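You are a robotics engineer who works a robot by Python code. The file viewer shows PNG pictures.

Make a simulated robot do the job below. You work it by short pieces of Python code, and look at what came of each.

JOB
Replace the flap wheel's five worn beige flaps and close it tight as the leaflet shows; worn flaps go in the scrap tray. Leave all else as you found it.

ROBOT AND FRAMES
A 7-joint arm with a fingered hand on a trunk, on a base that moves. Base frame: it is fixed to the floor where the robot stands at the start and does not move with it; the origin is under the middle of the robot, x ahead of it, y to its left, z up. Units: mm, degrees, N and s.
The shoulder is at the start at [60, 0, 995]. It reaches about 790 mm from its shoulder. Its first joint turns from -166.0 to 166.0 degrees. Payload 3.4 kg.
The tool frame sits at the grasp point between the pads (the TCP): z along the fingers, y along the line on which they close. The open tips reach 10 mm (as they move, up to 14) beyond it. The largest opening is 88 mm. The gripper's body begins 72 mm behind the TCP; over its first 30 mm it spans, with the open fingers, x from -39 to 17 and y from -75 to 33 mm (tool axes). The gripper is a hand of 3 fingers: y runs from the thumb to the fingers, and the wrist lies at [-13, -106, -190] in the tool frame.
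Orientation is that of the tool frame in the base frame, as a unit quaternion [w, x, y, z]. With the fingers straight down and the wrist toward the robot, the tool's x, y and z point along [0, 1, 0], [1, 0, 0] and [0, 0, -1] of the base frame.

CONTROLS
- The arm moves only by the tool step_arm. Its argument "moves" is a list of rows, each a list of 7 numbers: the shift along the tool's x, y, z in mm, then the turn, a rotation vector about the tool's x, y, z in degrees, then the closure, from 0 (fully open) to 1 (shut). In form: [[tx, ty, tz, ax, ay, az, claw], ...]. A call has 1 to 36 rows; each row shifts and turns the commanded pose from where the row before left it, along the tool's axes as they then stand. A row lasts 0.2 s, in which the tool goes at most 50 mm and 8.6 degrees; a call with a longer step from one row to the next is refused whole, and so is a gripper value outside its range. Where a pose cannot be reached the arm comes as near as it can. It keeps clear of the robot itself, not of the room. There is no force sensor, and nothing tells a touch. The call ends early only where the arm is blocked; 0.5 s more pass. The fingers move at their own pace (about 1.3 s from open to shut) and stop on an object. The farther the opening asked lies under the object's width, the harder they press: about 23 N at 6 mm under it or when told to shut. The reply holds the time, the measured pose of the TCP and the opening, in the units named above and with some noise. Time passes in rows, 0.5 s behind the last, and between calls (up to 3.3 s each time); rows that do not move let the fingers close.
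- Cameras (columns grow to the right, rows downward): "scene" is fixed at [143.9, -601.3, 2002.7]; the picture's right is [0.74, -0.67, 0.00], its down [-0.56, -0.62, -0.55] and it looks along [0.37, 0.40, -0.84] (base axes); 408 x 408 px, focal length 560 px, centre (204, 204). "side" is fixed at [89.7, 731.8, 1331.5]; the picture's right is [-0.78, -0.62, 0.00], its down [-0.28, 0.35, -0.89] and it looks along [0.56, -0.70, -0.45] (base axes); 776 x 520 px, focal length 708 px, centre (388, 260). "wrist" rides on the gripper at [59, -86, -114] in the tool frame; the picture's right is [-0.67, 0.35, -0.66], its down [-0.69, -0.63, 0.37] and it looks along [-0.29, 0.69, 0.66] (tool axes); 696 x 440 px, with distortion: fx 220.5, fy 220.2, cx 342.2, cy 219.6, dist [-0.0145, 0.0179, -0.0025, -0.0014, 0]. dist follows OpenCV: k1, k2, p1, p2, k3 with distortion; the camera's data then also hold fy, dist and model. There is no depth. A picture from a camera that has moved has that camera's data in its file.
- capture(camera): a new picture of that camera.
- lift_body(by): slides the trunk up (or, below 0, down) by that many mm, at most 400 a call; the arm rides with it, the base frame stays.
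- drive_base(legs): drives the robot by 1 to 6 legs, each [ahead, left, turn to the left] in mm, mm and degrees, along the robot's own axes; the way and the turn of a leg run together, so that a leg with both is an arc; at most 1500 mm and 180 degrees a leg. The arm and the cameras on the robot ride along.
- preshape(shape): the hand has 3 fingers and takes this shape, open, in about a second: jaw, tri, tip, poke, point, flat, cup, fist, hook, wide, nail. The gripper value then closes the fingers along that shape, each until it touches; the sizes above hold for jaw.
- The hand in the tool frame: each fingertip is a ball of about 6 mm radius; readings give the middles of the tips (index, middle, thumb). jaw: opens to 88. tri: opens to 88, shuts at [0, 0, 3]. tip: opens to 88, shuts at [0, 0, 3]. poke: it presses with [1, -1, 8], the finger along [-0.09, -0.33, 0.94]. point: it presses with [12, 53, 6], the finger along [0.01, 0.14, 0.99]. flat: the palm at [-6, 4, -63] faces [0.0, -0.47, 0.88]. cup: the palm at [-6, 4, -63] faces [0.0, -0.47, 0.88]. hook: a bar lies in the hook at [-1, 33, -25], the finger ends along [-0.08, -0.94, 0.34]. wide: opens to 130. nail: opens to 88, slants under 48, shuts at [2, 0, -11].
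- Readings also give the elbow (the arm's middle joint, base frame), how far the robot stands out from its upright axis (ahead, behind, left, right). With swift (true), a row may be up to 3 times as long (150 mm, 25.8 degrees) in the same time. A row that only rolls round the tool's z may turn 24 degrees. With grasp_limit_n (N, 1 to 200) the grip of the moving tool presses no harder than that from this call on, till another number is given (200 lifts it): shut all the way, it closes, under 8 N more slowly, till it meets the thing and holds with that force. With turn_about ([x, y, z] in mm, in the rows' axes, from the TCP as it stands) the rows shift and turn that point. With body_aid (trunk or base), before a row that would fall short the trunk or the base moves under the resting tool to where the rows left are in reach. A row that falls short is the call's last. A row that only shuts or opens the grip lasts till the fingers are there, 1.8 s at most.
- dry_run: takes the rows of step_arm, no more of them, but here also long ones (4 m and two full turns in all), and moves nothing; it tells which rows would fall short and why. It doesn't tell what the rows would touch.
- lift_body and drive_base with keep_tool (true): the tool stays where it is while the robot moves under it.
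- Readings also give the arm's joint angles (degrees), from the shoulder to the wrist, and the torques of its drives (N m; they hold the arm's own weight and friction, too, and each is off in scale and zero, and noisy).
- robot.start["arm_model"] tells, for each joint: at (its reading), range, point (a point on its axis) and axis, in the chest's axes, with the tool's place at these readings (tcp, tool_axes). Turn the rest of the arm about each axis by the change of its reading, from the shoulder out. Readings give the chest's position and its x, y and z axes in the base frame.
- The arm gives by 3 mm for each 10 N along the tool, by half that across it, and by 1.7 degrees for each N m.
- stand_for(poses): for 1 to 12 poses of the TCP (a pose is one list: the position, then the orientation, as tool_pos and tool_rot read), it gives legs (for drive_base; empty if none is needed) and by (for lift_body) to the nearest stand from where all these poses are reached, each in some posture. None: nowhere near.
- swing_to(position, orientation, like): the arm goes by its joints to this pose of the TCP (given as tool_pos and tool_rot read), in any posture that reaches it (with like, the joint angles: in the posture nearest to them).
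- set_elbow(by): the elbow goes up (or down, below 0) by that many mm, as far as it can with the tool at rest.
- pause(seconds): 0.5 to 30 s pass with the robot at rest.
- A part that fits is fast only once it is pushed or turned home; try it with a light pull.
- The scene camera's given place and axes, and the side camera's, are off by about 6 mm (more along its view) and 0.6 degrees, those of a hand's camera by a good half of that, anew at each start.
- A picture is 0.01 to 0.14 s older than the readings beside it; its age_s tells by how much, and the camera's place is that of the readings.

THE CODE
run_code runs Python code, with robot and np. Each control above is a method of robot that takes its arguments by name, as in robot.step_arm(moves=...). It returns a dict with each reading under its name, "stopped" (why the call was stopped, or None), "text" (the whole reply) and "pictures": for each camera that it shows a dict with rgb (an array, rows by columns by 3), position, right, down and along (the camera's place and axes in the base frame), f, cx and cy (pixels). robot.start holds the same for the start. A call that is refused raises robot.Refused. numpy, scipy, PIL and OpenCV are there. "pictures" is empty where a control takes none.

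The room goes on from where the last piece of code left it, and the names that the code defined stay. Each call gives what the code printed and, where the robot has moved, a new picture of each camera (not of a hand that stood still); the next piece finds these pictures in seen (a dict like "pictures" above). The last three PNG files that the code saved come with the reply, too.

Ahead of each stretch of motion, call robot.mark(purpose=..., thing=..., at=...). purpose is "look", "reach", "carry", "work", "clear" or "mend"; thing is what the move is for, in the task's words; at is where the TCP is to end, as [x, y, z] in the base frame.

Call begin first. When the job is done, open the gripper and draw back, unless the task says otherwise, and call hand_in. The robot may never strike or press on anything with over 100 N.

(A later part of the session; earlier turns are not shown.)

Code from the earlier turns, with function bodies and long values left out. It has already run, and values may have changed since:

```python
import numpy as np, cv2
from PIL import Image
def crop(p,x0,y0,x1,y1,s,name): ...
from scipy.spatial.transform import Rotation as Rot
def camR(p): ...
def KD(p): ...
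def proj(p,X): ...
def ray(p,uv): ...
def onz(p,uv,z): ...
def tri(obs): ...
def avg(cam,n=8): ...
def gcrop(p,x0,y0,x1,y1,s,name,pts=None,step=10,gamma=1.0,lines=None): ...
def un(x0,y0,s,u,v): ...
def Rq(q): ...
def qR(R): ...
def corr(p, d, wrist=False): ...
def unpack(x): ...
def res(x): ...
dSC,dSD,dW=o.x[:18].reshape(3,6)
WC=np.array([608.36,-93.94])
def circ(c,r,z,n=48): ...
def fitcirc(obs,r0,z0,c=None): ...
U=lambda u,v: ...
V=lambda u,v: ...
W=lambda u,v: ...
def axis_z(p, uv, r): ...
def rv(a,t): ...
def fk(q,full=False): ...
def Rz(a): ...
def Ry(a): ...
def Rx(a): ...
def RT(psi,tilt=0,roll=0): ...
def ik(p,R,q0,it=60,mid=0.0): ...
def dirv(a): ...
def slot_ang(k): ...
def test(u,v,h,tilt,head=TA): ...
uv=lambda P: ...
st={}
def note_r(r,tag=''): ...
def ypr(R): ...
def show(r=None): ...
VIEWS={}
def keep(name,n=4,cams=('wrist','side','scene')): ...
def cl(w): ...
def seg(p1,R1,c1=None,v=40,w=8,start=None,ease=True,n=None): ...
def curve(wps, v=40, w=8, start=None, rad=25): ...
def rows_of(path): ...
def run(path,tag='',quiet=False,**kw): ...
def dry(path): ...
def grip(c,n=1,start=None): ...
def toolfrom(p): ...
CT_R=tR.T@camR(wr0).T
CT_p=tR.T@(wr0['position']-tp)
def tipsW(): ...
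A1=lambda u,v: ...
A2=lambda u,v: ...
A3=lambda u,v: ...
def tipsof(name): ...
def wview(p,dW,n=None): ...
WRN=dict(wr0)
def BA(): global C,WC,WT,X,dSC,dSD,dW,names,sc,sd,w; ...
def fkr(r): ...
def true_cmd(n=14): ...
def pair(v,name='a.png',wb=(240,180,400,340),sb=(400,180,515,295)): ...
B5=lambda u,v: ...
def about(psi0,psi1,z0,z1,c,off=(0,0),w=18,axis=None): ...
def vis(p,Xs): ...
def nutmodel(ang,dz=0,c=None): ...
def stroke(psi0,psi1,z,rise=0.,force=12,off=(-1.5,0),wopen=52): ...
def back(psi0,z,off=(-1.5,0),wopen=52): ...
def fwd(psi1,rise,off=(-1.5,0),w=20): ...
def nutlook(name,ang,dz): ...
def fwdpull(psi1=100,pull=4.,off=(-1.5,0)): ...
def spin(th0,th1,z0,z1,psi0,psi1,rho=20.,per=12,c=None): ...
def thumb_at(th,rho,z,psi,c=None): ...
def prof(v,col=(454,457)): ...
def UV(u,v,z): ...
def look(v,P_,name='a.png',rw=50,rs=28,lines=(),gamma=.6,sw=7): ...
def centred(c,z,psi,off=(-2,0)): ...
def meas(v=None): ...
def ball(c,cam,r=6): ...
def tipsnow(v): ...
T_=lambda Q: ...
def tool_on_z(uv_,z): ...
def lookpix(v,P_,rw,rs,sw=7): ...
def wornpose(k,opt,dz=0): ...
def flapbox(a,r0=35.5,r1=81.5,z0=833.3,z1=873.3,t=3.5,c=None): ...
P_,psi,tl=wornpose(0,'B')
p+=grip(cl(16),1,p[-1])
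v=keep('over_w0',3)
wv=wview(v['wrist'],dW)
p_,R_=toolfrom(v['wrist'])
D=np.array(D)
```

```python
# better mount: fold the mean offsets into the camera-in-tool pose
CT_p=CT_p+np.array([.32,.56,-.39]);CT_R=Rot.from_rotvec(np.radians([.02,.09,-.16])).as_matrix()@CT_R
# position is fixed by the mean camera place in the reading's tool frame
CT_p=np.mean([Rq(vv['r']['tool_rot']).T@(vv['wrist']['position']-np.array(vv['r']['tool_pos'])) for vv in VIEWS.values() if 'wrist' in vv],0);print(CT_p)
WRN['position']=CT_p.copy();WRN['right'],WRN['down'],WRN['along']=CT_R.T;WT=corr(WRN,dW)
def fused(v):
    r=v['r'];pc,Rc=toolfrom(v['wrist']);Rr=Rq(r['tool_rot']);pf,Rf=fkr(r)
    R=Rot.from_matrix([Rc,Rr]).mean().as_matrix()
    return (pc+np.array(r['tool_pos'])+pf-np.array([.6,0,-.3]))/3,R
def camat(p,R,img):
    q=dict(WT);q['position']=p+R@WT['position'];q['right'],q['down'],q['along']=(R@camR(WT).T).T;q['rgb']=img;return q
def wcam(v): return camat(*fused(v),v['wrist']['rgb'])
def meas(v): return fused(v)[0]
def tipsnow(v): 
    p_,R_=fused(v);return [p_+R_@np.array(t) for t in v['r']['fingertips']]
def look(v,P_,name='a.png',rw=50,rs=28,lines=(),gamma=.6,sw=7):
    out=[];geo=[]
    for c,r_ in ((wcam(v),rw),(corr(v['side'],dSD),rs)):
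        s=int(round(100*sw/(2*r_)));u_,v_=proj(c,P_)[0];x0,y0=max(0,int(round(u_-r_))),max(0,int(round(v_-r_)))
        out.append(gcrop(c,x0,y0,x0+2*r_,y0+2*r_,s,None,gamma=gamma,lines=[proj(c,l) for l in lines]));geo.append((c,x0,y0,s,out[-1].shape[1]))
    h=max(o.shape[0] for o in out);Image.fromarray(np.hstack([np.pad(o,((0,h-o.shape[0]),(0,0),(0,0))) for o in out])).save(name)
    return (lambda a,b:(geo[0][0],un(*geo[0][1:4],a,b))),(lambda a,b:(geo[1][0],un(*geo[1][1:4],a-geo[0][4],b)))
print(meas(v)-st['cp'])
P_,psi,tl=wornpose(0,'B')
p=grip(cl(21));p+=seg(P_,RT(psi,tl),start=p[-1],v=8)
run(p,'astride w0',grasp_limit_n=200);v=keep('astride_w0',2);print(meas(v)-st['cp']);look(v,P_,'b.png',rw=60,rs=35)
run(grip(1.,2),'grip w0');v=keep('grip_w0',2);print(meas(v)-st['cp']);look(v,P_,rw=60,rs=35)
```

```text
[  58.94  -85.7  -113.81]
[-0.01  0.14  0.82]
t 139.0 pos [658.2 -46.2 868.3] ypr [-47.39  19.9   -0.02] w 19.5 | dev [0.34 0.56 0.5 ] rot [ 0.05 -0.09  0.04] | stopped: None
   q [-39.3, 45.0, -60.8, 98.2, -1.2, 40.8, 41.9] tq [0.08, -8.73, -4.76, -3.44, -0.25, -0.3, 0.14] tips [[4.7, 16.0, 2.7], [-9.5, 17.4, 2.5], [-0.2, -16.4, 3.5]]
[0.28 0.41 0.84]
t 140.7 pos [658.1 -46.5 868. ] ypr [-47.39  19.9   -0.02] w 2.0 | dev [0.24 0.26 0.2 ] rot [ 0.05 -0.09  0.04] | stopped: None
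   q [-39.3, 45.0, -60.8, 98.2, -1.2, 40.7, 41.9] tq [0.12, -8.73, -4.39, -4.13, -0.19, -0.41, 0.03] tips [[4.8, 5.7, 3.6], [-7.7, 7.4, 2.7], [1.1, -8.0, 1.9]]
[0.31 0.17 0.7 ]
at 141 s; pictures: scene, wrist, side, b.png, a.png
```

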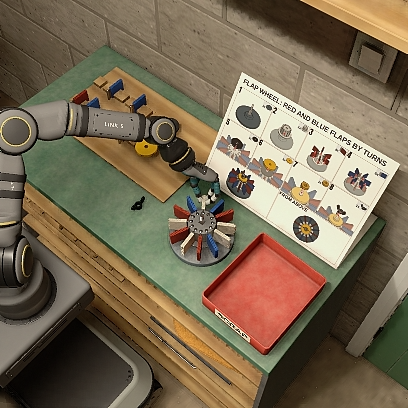

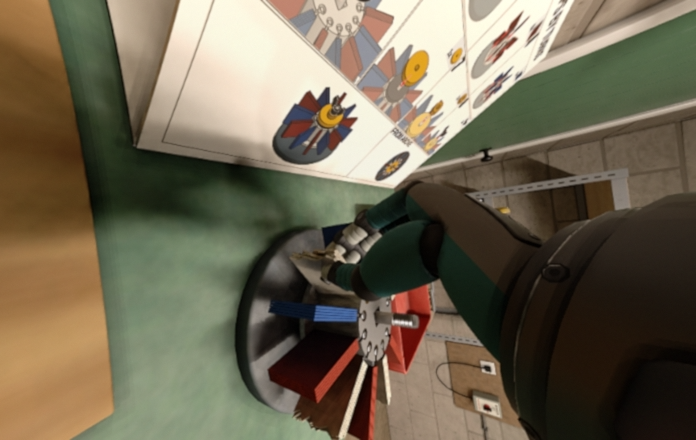

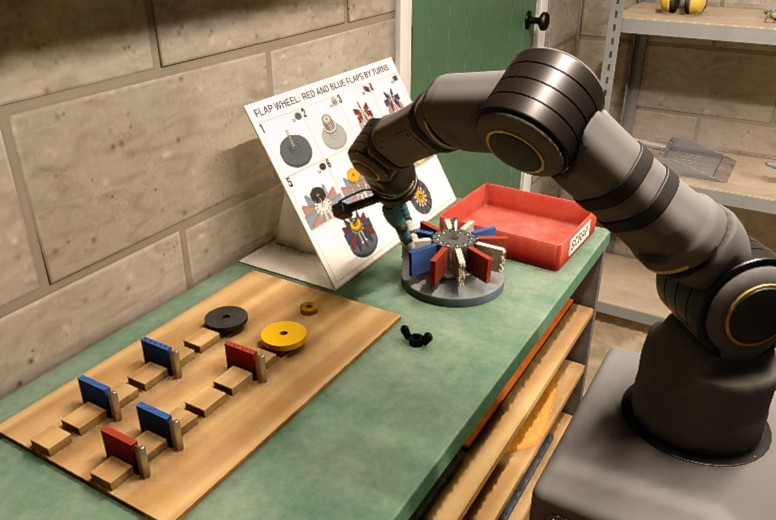

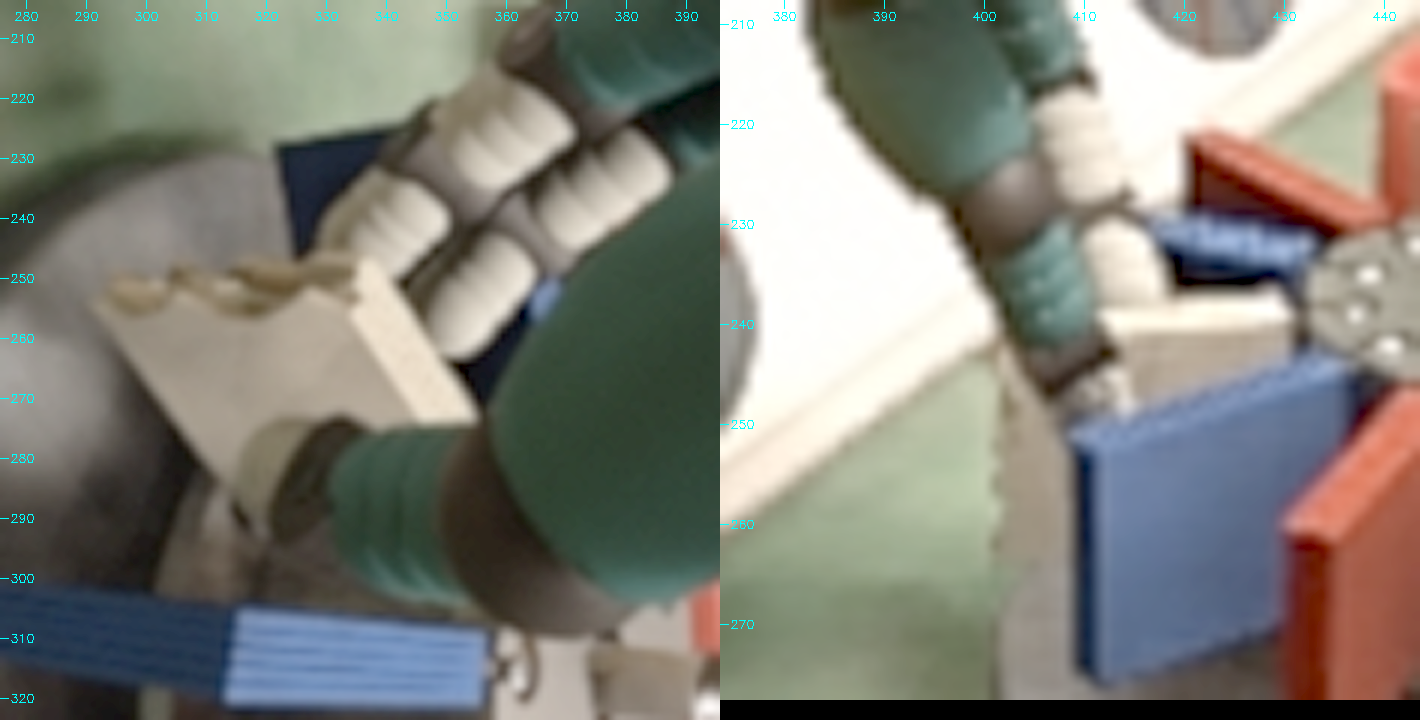

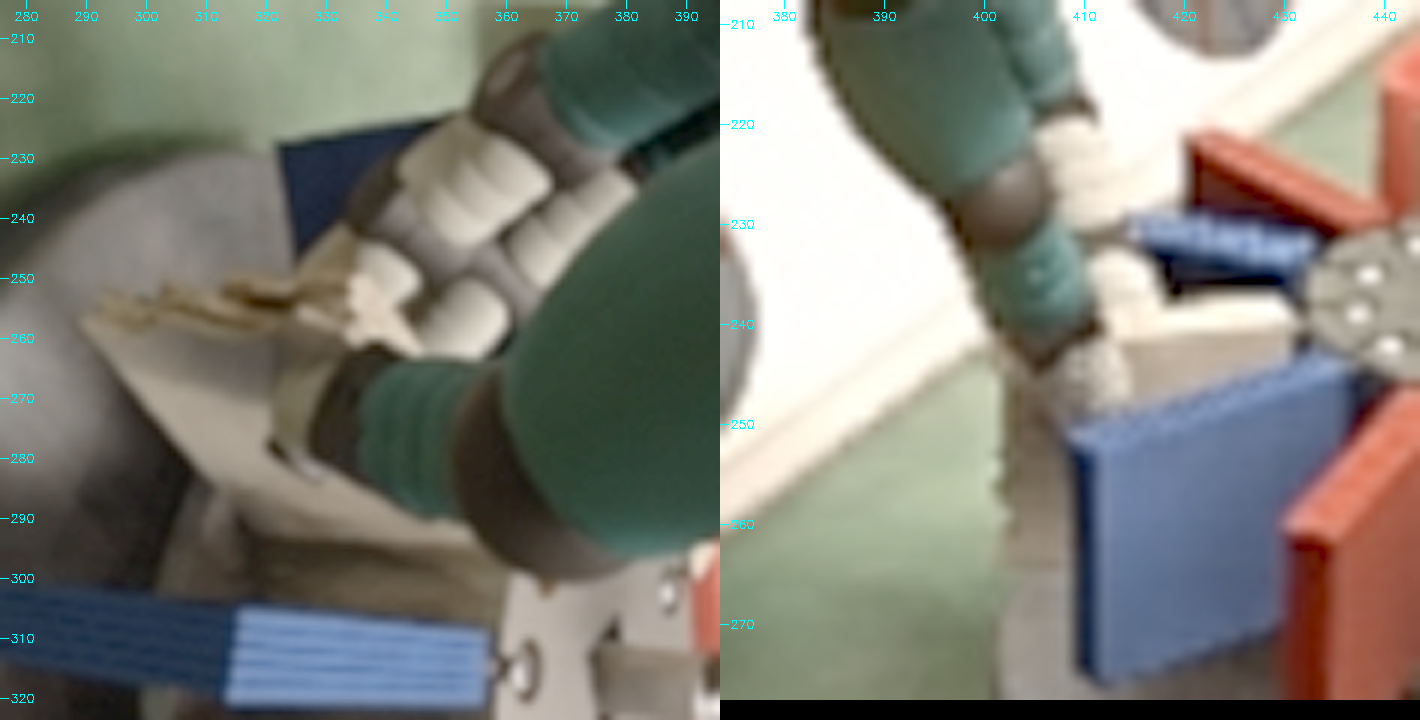

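```python
robot.mark(purpose='work',thing='worn flap 1 of 5 (draw it out of its slot)',at=(st['cp']+[0,0,52]).tolist())
run(seg(st['cp']+[0,0,20],st['cR'],v=6),'w0 up');v=keep('w0_up',2);print(meas(v)-st['cp']);look(v,st['cp']-[0,0,10],rw=70,rs=40)
```

```text
t 142.0 pos [657.9 -47.1 888.3] ypr [-47.39  19.9   -0.02] w 2.0 | dev [ 0.04 -0.34  0.5 ] rot [ 0.05 -0.09  0.04] | stopped: None
   q [-40.1, 42.8, -62.2, 97.4, -2.2, 43.0, 40.9] tq [-0.39, -9.32, -4.73, -4.44, -0.3, -0.22, 0.04] tips [[4.8, 5.7, 3.6], [-7.7, 7.4, 2.7], [1.1, -8.0, 1.9]]
[-0.22 -0.25 -0.03]
at 142 s; pictures: scene, wrist, side, a.png
```

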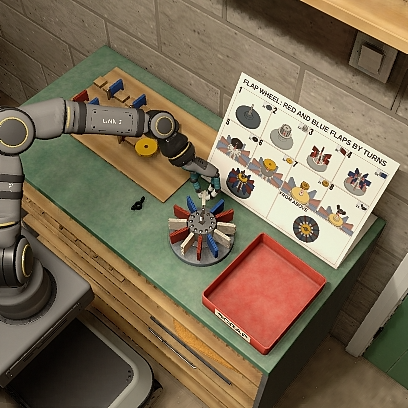

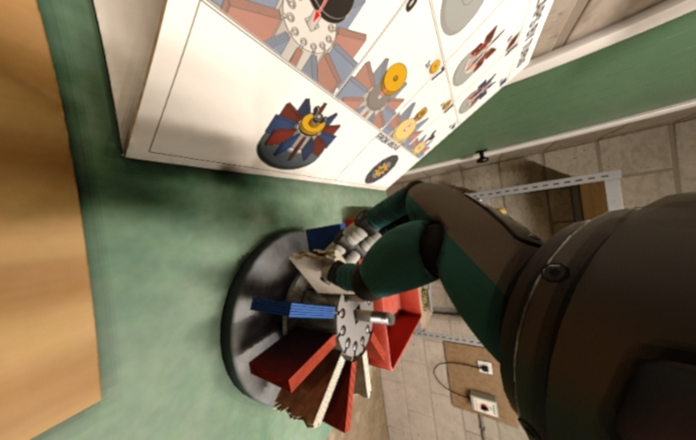

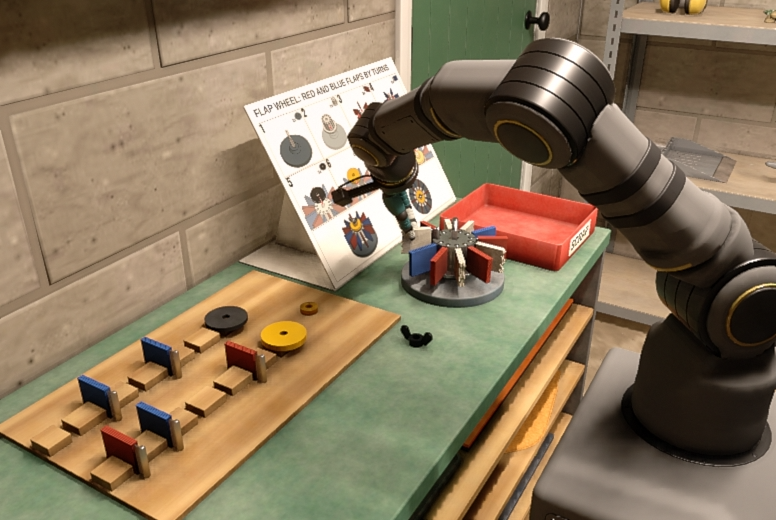

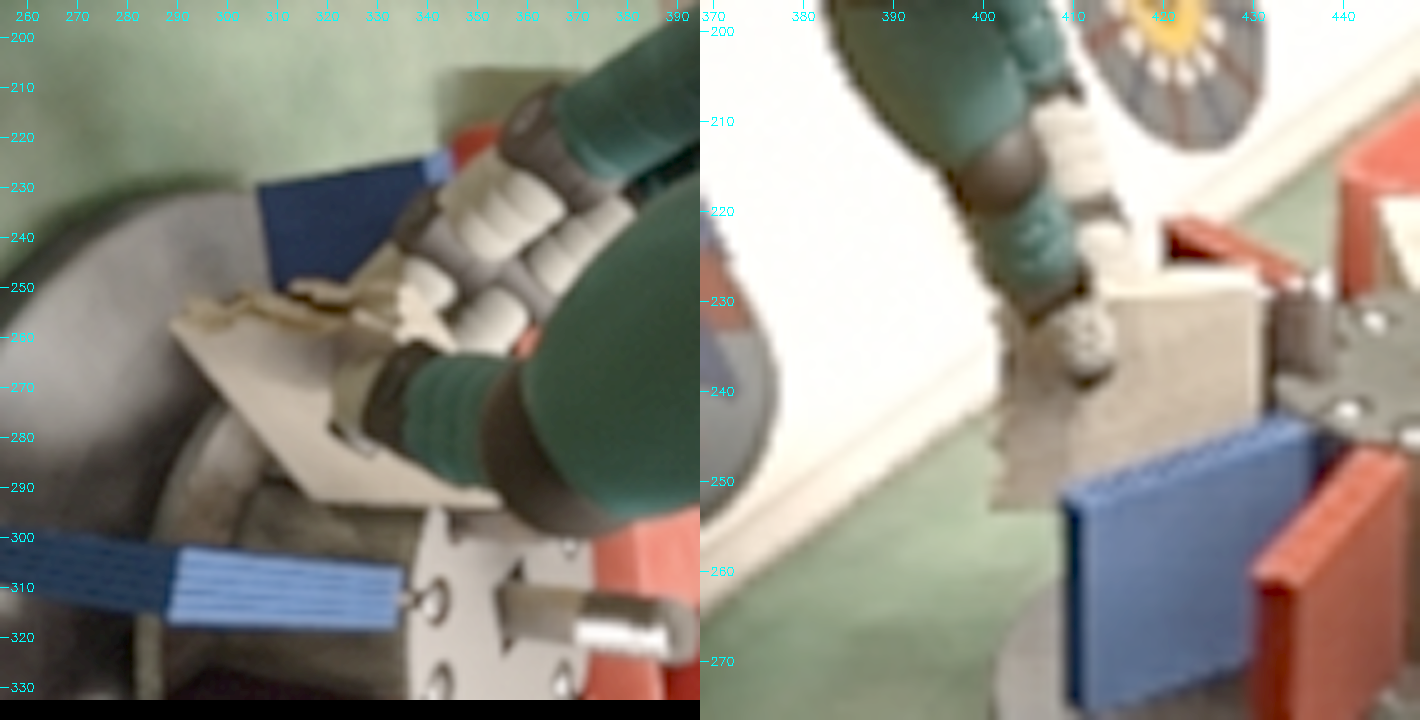

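```python
def to_tray(u,v_,psi,tl,lift):
    T=UV(u,v_,844);y=ypr(st['cR'])
    p=seg(st['cp']+[0,0,lift],st['cR'],v=12,ease=False) if lift>0 else []
    s0=p[-1] if p else (st['cp'],st['cR'],st['c'])
    p+=curve([(s0[0]*[1,1,0]+[0,0,962],(y[0],y[1]),1.),(T*[1,1,0]+[0,0,940],(psi,tl),1.),(T,(psi,tl),1.)],v=42,rad=30,start=s0);return p,T
p,T=to_tray(625,-340,-55,20,28);dry(p)
robot.mark(purpose='carry',thing='worn flap 1 of 5',at=T.tolist())
run(p,'w0 tray');v=keep('w0_tray',2);print(meas(v)-st['cp']);look(v,st['cp']-[0,0,15],rw=80,rs=50)
```

```text
every row is in reach
fingertips at the last pose, as now bent (base frame): [[671.0, -257.0, 839.0], [662.0, -265.0, 844.0], [660.0, -248.0, 842.0]]
t 145.7 pos [ 663.7 -253.3  844.2] ypr [-54.89  20.07  -0.05] w 1.4 | dev [-0.78  1.05  0.2 ] rot [-0.08  0.02  0.11] | stopped: None
   q [-1.7, 55.6, -52.1, 78.7, 8.6, 35.8, 24.2] tq [-0.58, -11.1, -5.13, -4.12, -0.25, -0.27, 0.14] tips [[5.2, 6.5, 4.2], [-7.7, 7.4, 2.7], [1.6, -8.1, 1.9]]
[-0.44  1.16 -0.06]
at 146 s; pictures: scene, wrist, side, a.png
```

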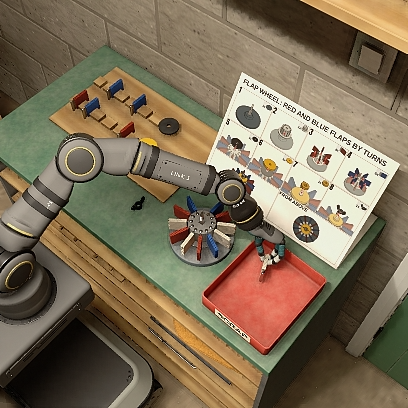

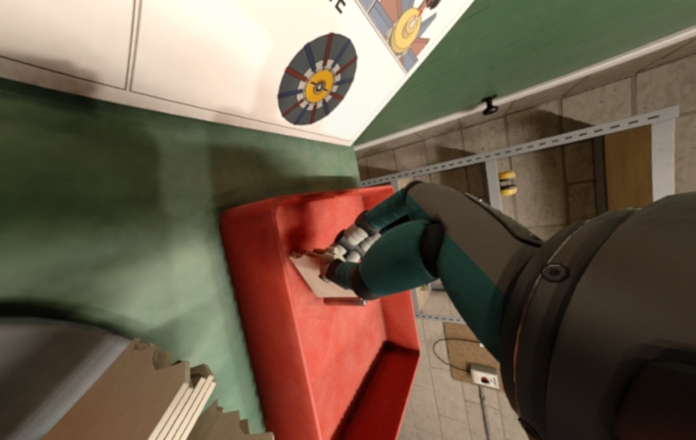

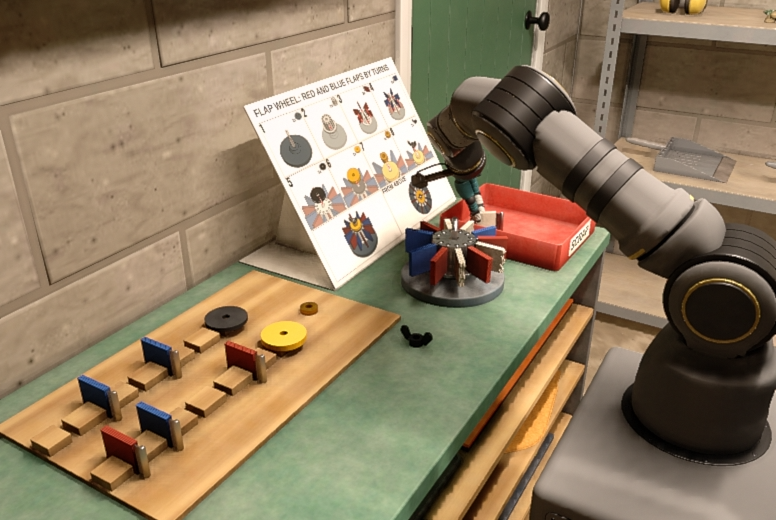

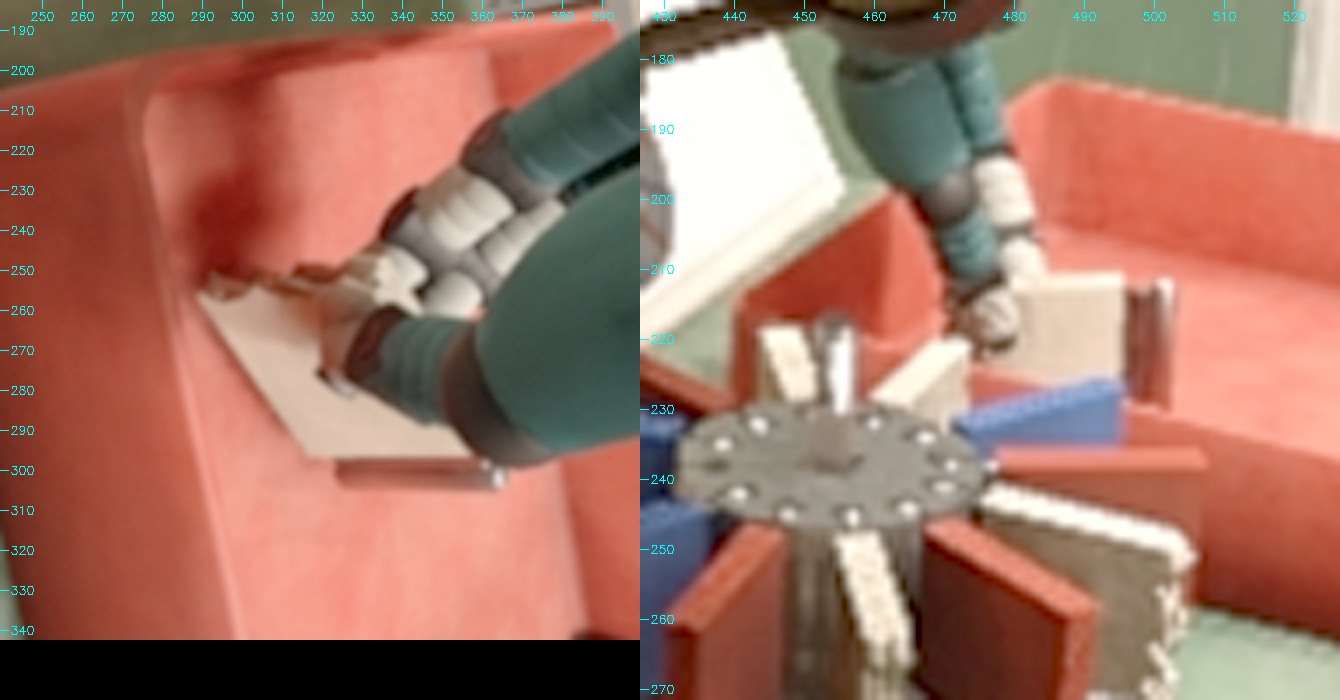

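```python
def release_and_reach(k,opt,thing,dz=4):
    robot.mark(purpose='clear',thing='worn flap',at=(st['cp']+[0,0,60]).tolist())
    p=seg(st['cp']-[0,0,dz],st['cR'],n=1) if dz else [];p+=grip(cl(28),1,p[-1] if p else None);run(p,'release',quiet=True)
    P_,psi,tl=wornpose(k,opt);y=ypr(st['cR'])
    robot.mark(purpose='reach',thing=thing,at=P_.tolist())
    p=curve([(st['cp']*[1,1,0]+[0,0,925],(y[0]+.15*(psi-y[0]),y[1]+.15*(tl-y[1])),cl(28)),(P_*[1,1,0]+[0,0,930],(psi,tl),cl(20)),(P_+[0,0,22],(psi,tl),cl(20))],v=42,rad=30)
    p+=seg(P_,RT(psi,tl),start=p[-1],v=8);dry(p)
    run(p,'astride');v=keep('astride_w%d'%k,2);print(meas(v)-st['cp']);look(v,P_,rw=60,rs=35);return v
v=release_and_reach(7,'A','worn flap 2 of 5')
```

```text
every row is in reach
fingertips at the last pose, as now bent (base frame): [[556.0, -125.0, 868.0], [543.0, -128.0, 864.0], [542.0, -86.0, 867.0]]
t 150.7 pos [ 545.2 -106.7  870.5] ypr [-77.5  -20.06   0.12] w 22.1 | dev [-0.11 -0.01  1.2 ] rot [ 0.13 -0.03 -0.07] | stopped: None
   q [-65.9, 26.1, -95.7, 140.2, 12.1, 7.9, 58.1] tq [-0.01, -3.18, -2.55, -3.97, -0.08, -0.61, 0.06] tips [[5.0, 16.2, 2.1], [-9.0, 16.0, 2.5], [-0.2, -15.7, 2.2]]
[-0.28  0.04  1.78]
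at 151 s; pictures: scene, wrist, side, a.png
```

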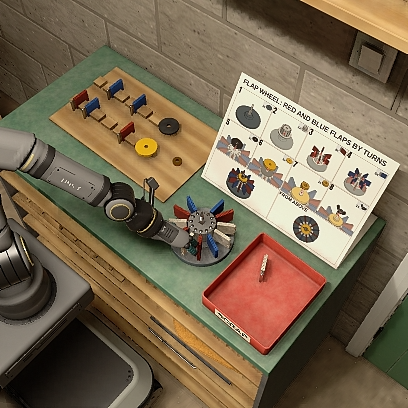

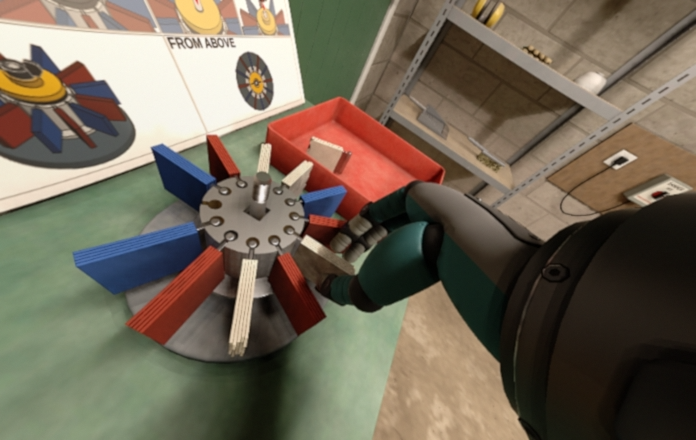

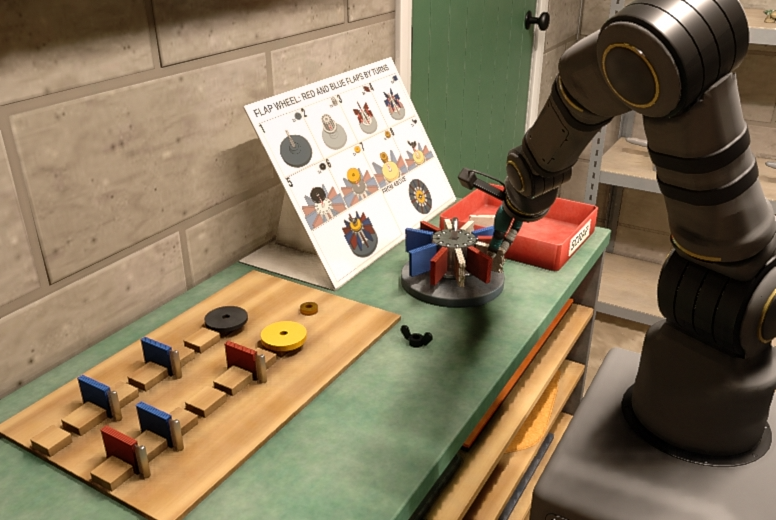

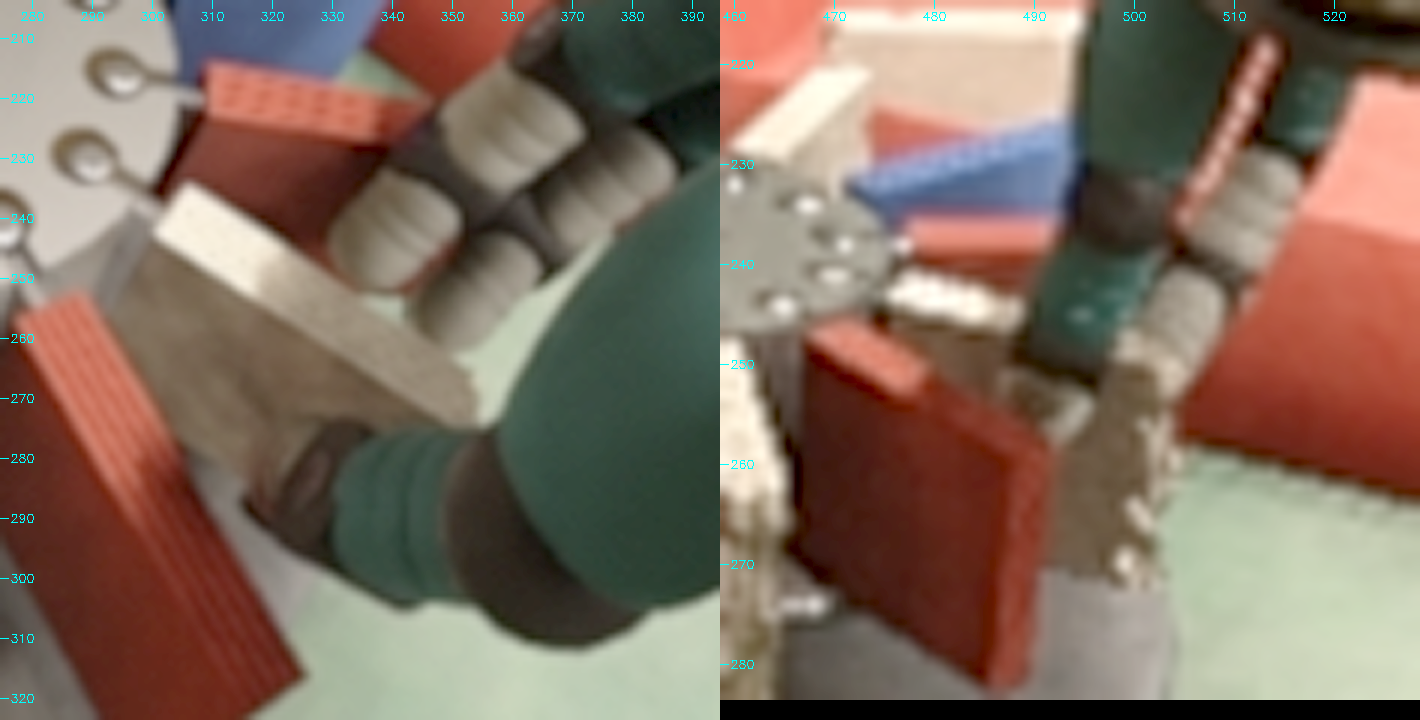

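```python
def pull(thing,dz=0):
    robot.mark(purpose='work',thing=thing+' (draw it out of its slot)',at=(st['cp']+[0,0,52]).tolist())
    p=seg(st['cp']+[0,0,dz],st['cR'],n=1) if dz else [];p+=grip(1.,2,p[-1] if p else None)
    p+=seg(p[-1][0]+[0,0,50],st['cR'],start=p[-1],v=9)
    run(p,'pulled');v=keep('pulled '+thing,2);print(meas(v)-st['cp']);look(v,st['cp']-[0,0,22],rw=80,rs=45);return v
v=pull('worn flap 2 of 5',-1.5)
```

```text
t 153.9 pos [ 545.  -108.7  918.2] ypr [-77.5  -20.06   0.12] w 3.6 | dev [-0.31 -2.01  0.4 ] rot [ 0.13 -0.03 -0.07] | stopped: None
   q [-79.9, 27.4, -112.8, 137.2, 12.0, 17.8, 54.6] tq [0.05, -1.8, -2.68, -4.63, -0.15, -0.49, 0.15] tips [[2.6, 6.2, 3.2], [-7.8, 6.4, 3.1], [0.1, -8.4, 1.7]]
[-0.2  -1.5   0.21]
at 154 s; pictures: scene, wrist, side, a.png
```

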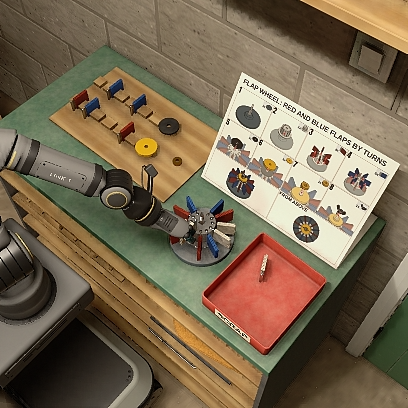

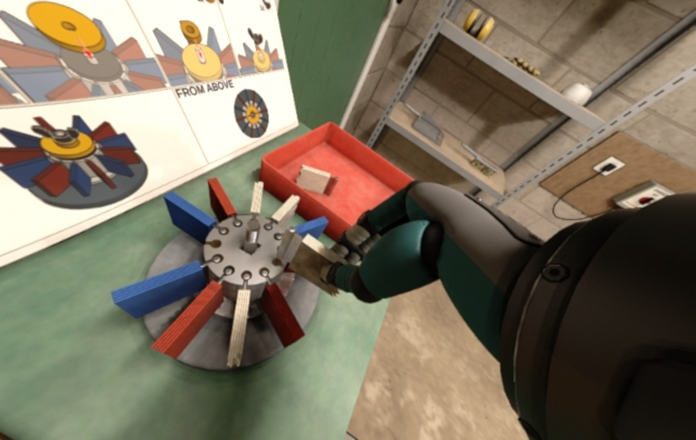

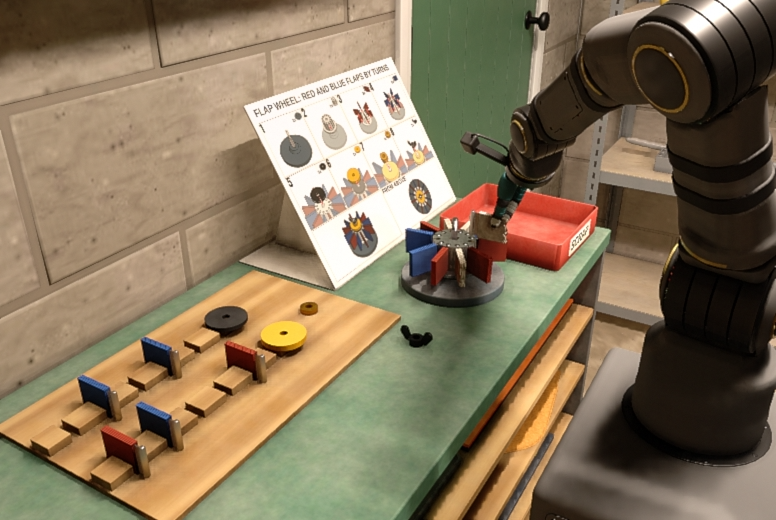

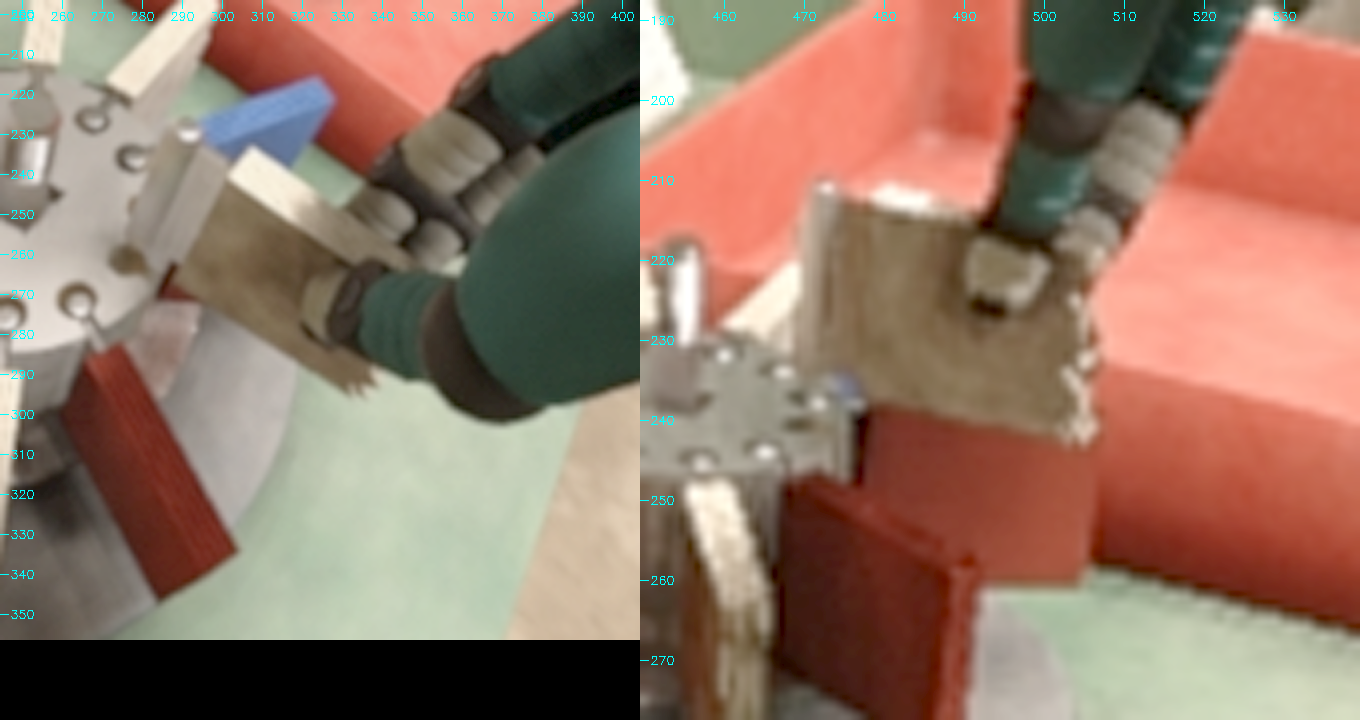

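```python
def to_tray(u,v_,psi,tl,zup=945):
    T=UV(u,v_,841.5);y=ypr(st['cR'])
    return curve([(st['cp']*[1,1,0]+[0,0,zup],(y[0],y[1]),1.),(T*[1,1,0]+[0,0,925],(psi,tl),1.),(T+[0,0,12],(psi,tl),1.),(T,(psi,tl),1.)],v=42,rad=28),T
p,T=to_tray(515,-345,-40,-20);dry(p)
robot.mark(purpose='carry',thing='worn flap 2 of 5',at=T.tolist())
run(p,'w7 tray');v=keep('w7_tray',1);look(v,st['cp']-[0,0,15],'b.png',rw=80,rs=50)
v=release_and_reach(4,'A','worn flap 3 of 5',dz=0)
```

```text
every row is in reach
fingertips at the last pose, as now bent (base frame): [[564.0, -275.0, 840.0], [557.0, -283.0, 836.0], [551.0, -268.0, 840.0]]
t 156.1 pos [ 557.9 -273.6  840.3] ypr [-39.77 -19.88   0.09] w 3.5 | dev [ 1.8   0.26 -1.2 ] rot [-0.03  0.15  0.23] | stopped: None
   q [-79.6, -35.6, -134.8, 107.9, 13.8, 14.4, -26.3] tq [0.16, 8.01, 3.16, -3.81, 0.04, -0.36, 0.07] tips [[2.6, 6.2, 3.2], [-7.8, 6.4, 3.1], [0.1, -8.4, 1.7]]
every row is in reach
fingertips at the last pose, as now bent (base frame): [[641.0, -146.0, 868.0], [644.0, -158.0, 864.0], [602.0, -159.0, 868.0]]
t 161.3 pos [ 622.3 -154.5  870. ] ypr [ 12.84 -19.98  -0.12] w 21.2 | dev [0.59 0.73 0.7 ] rot [ 0.01 -0.12  0.27] | stopped: None
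   q [-90.6, -49.8, -123.6, 88.7, 1.1, 48.0, -47.9] tq [0.13, 9.37, 4.69, -3.59, 0.2, -0.2, 0.05] tips [[4.7, 16.0, 2.4], [-9.2, 15.7, 2.6], [-0.5, -15.8, 2.5]]
[0.46 0.43 1.2 ]
at 161 s; pictures: scene, wrist, side, b.png, a.png
```

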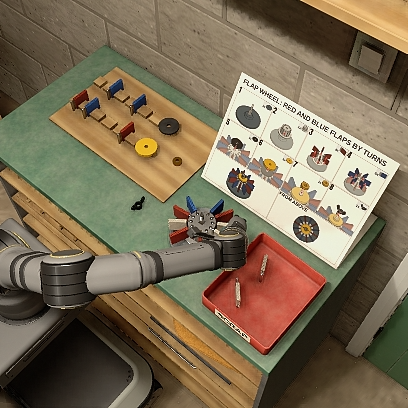

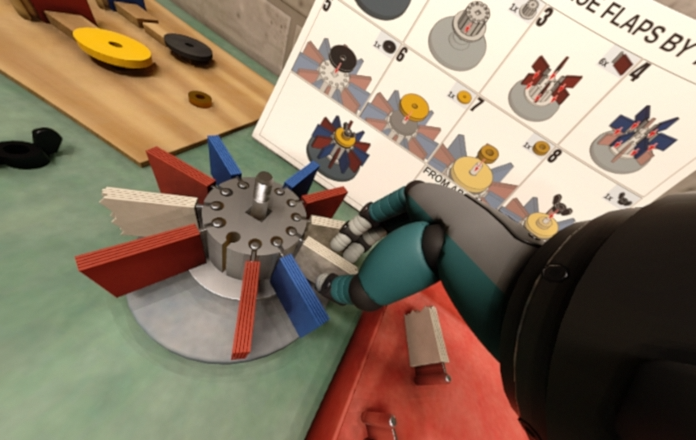

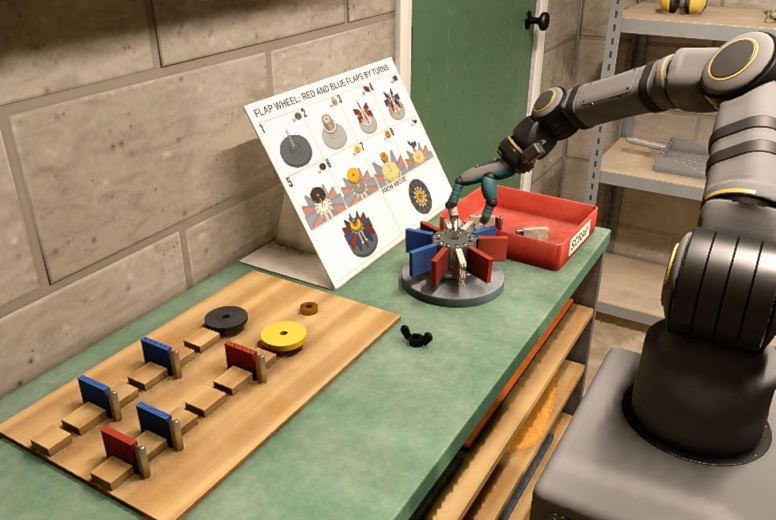

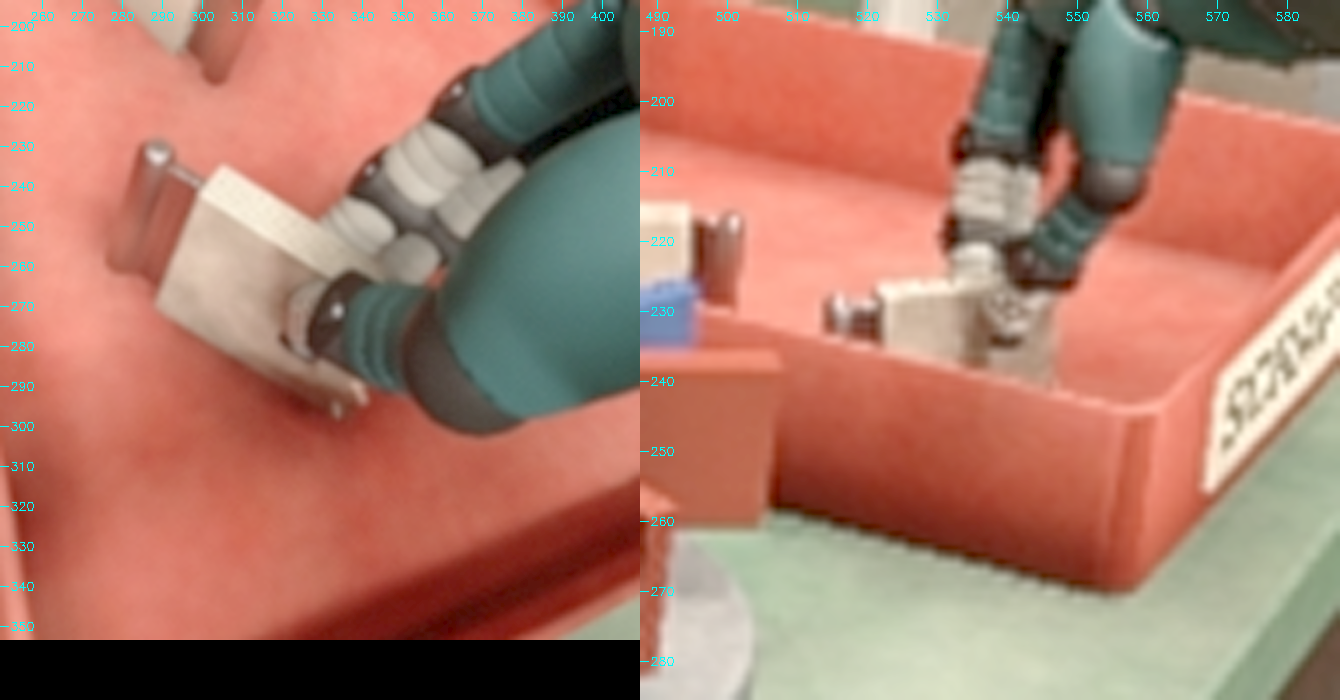

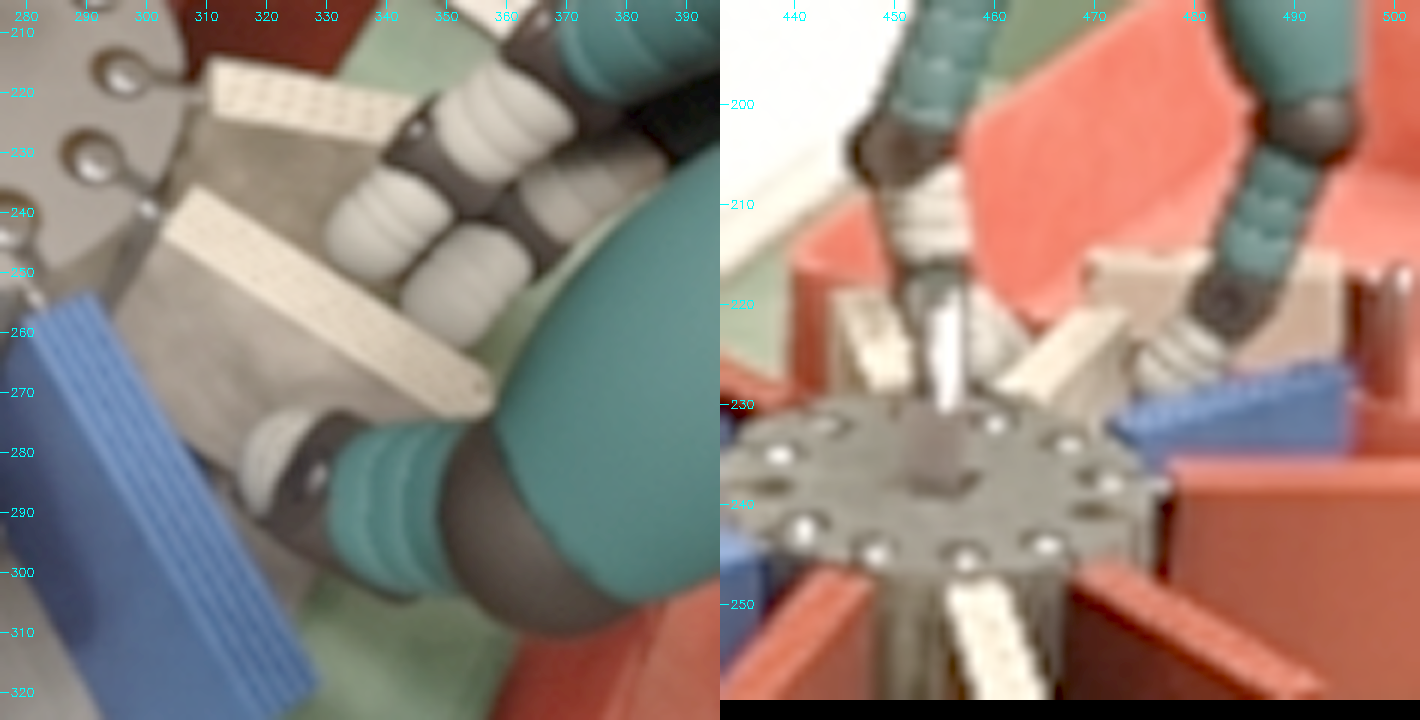

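```python
v=pull('worn flap 3 of 5',-1.2)
p,T=to_tray(570,-410,15,-20);dry(p)
```

```text
t 164.8 pos [ 623.  -154.1  917.8] ypr [ 12.68 -19.99  -0.09] w 3.7 | dev [ 1.29  1.13 -0.3 ] rot [ 0.01 -0.09  0.11] | stopped: None
   q [-89.4, -45.5, -120.5, 86.0, 2.1, 53.6, -44.6] tq [-0.14, 8.97, 4.54, -4.09, 0.22, -0.07, 0.1] tips [[4.2, 6.5, 3.3], [-8.3, 5.4, 2.2], [-0.1, -9.2, 1.8]]
[0.82 0.89 0.68]
would fall short: row 5, 6 (row 5: the arm is stretched; short by 14.0 mm and 0.0 degrees; no clear posture reaches the last pose from here; it does with the base 0.0 mm ahead and -100.0 to the left; it does with the tool turned by [-15.0, -25.0, -7.0] degrees about the base axes; with body_aid the robot looks for a place from which the rows are in reach)
fingertips at the last pose, as now bent (base frame): [[625.0, -325.0, 840.0], [628.0, -336.0, 836.0], [611.0, -332.0, 840.0]]
at 165 s; pictures: scene, wrist, side, a.png
```

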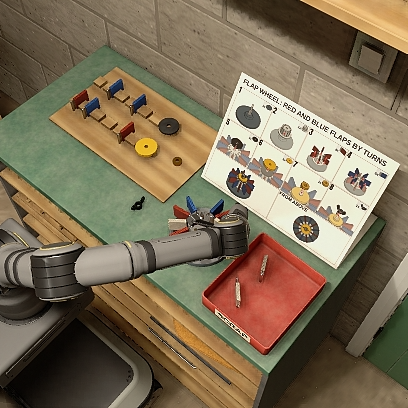

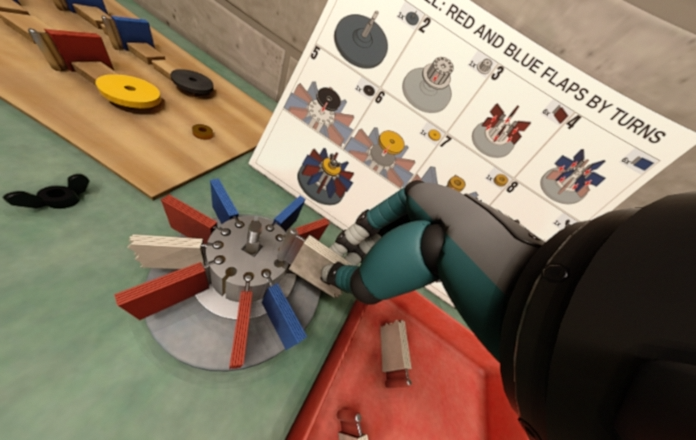

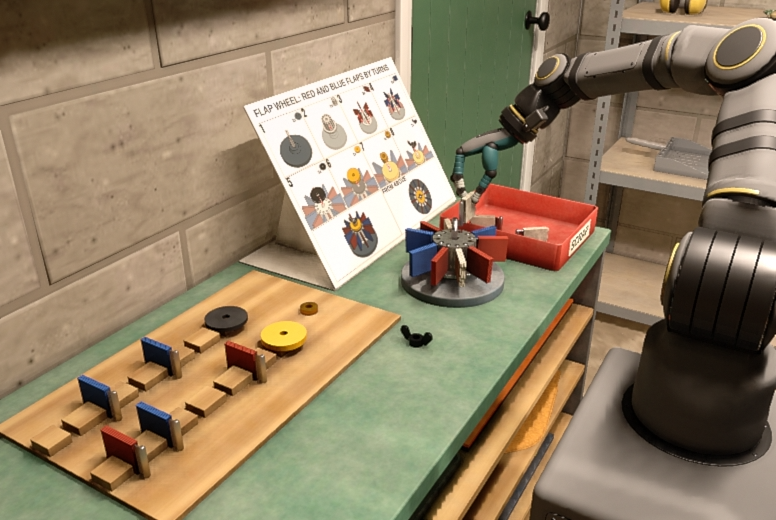

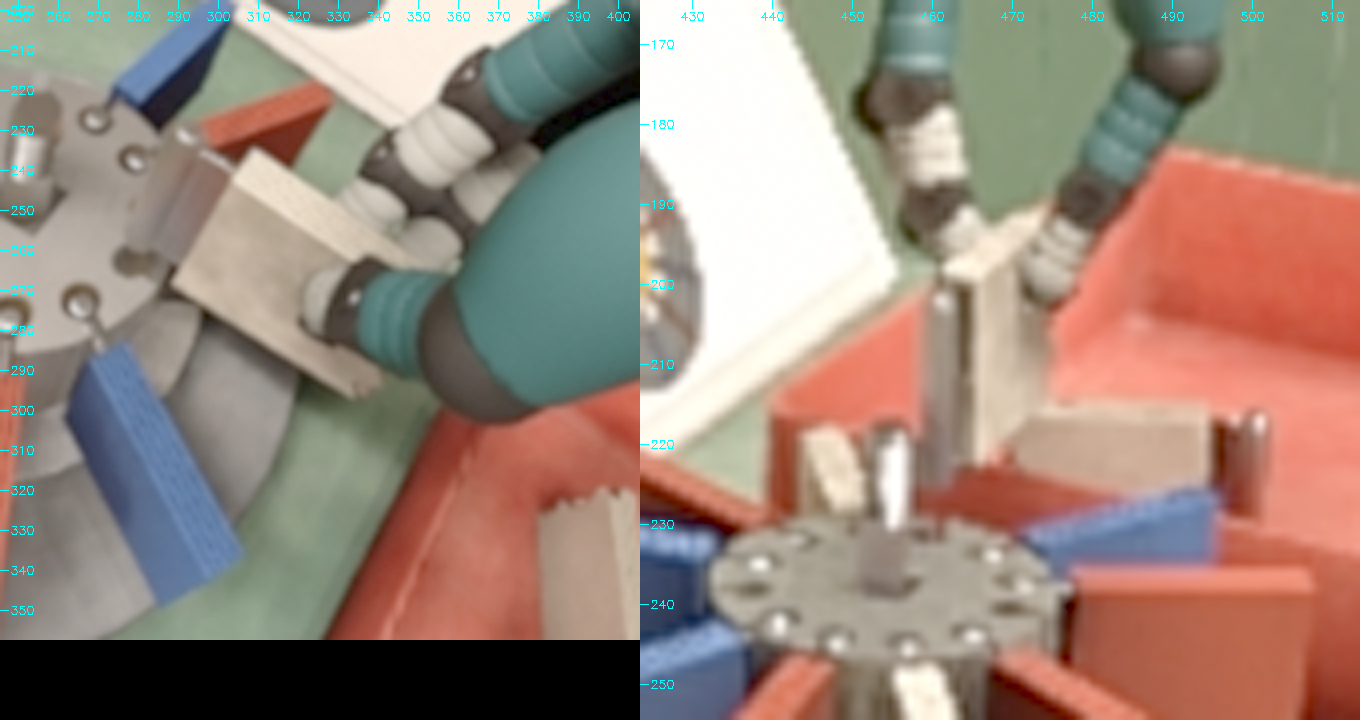

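```python
p,T=to_tray(540,-405,-8,-20,zup=935);dry(p)
robot.mark(purpose='carry',thing='worn flap 3 of 5',at=T.tolist())
run(p,'w4 tray');v=keep('w4_tray',1);look(v,st['cp']-[0,0,15],'b.png',rw=80,rs=50)
v=release_and_reach(3,'A','worn flap 4 of 5',dz=0)
```

```text
every row is in reach
fingertips at the last pose, as now bent (base frame): [[597.0, -326.0, 840.0], [595.0, -338.0, 836.0], [581.0, -328.0, 840.0]]
t 166.9 pos [ 590.2 -330.7  843.3] ypr [ -8.05 -19.91   0.1 ] w 4.3 | dev [ 1.38 -0.68  1.8 ] rot [-0.08  0.11 -0.05] | stopped: None
   q [-87.4, -65.3, -126.9, 61.8, -8.1, 54.3, -42.0] tq [-0.28, 11.57, 4.3, -3.18, 0.21, -0.25, 0.1] tips [[4.2, 6.5, 3.3], [-8.2, 6.1, 2.8], [-0.1, -9.2, 1.8]]
every row is in reach
fingertips at the last pose, as now bent (base frame): [[662.0, -123.0, 868.0], [672.0, -132.0, 864.0], [636.0, -154.0, 868.0]]
t 171.6 pos [ 652.2 -139.   868.9] ypr [ 42.66 -19.85  -0.23] w 18.7 | dev [ 1.12  0.89 -0.4 ] rot [ 0.05 -0.27  0.09] | stopped: None
   q [-107.9, -68.7, -117.9, 56.6, -14.4, 78.2, -60.1] tq [-0.31, 11.06, 4.3, -2.72, 0.19, -0.08, 0.07] tips [[5.2, 15.2, 3.8], [-8.4, 16.2, 3.4], [-0.4, -17.0, 2.7]]
[ 0.74 -0.02 -0.37]
at 172 s; pictures: scene, wrist, side, b.png, a.png
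```

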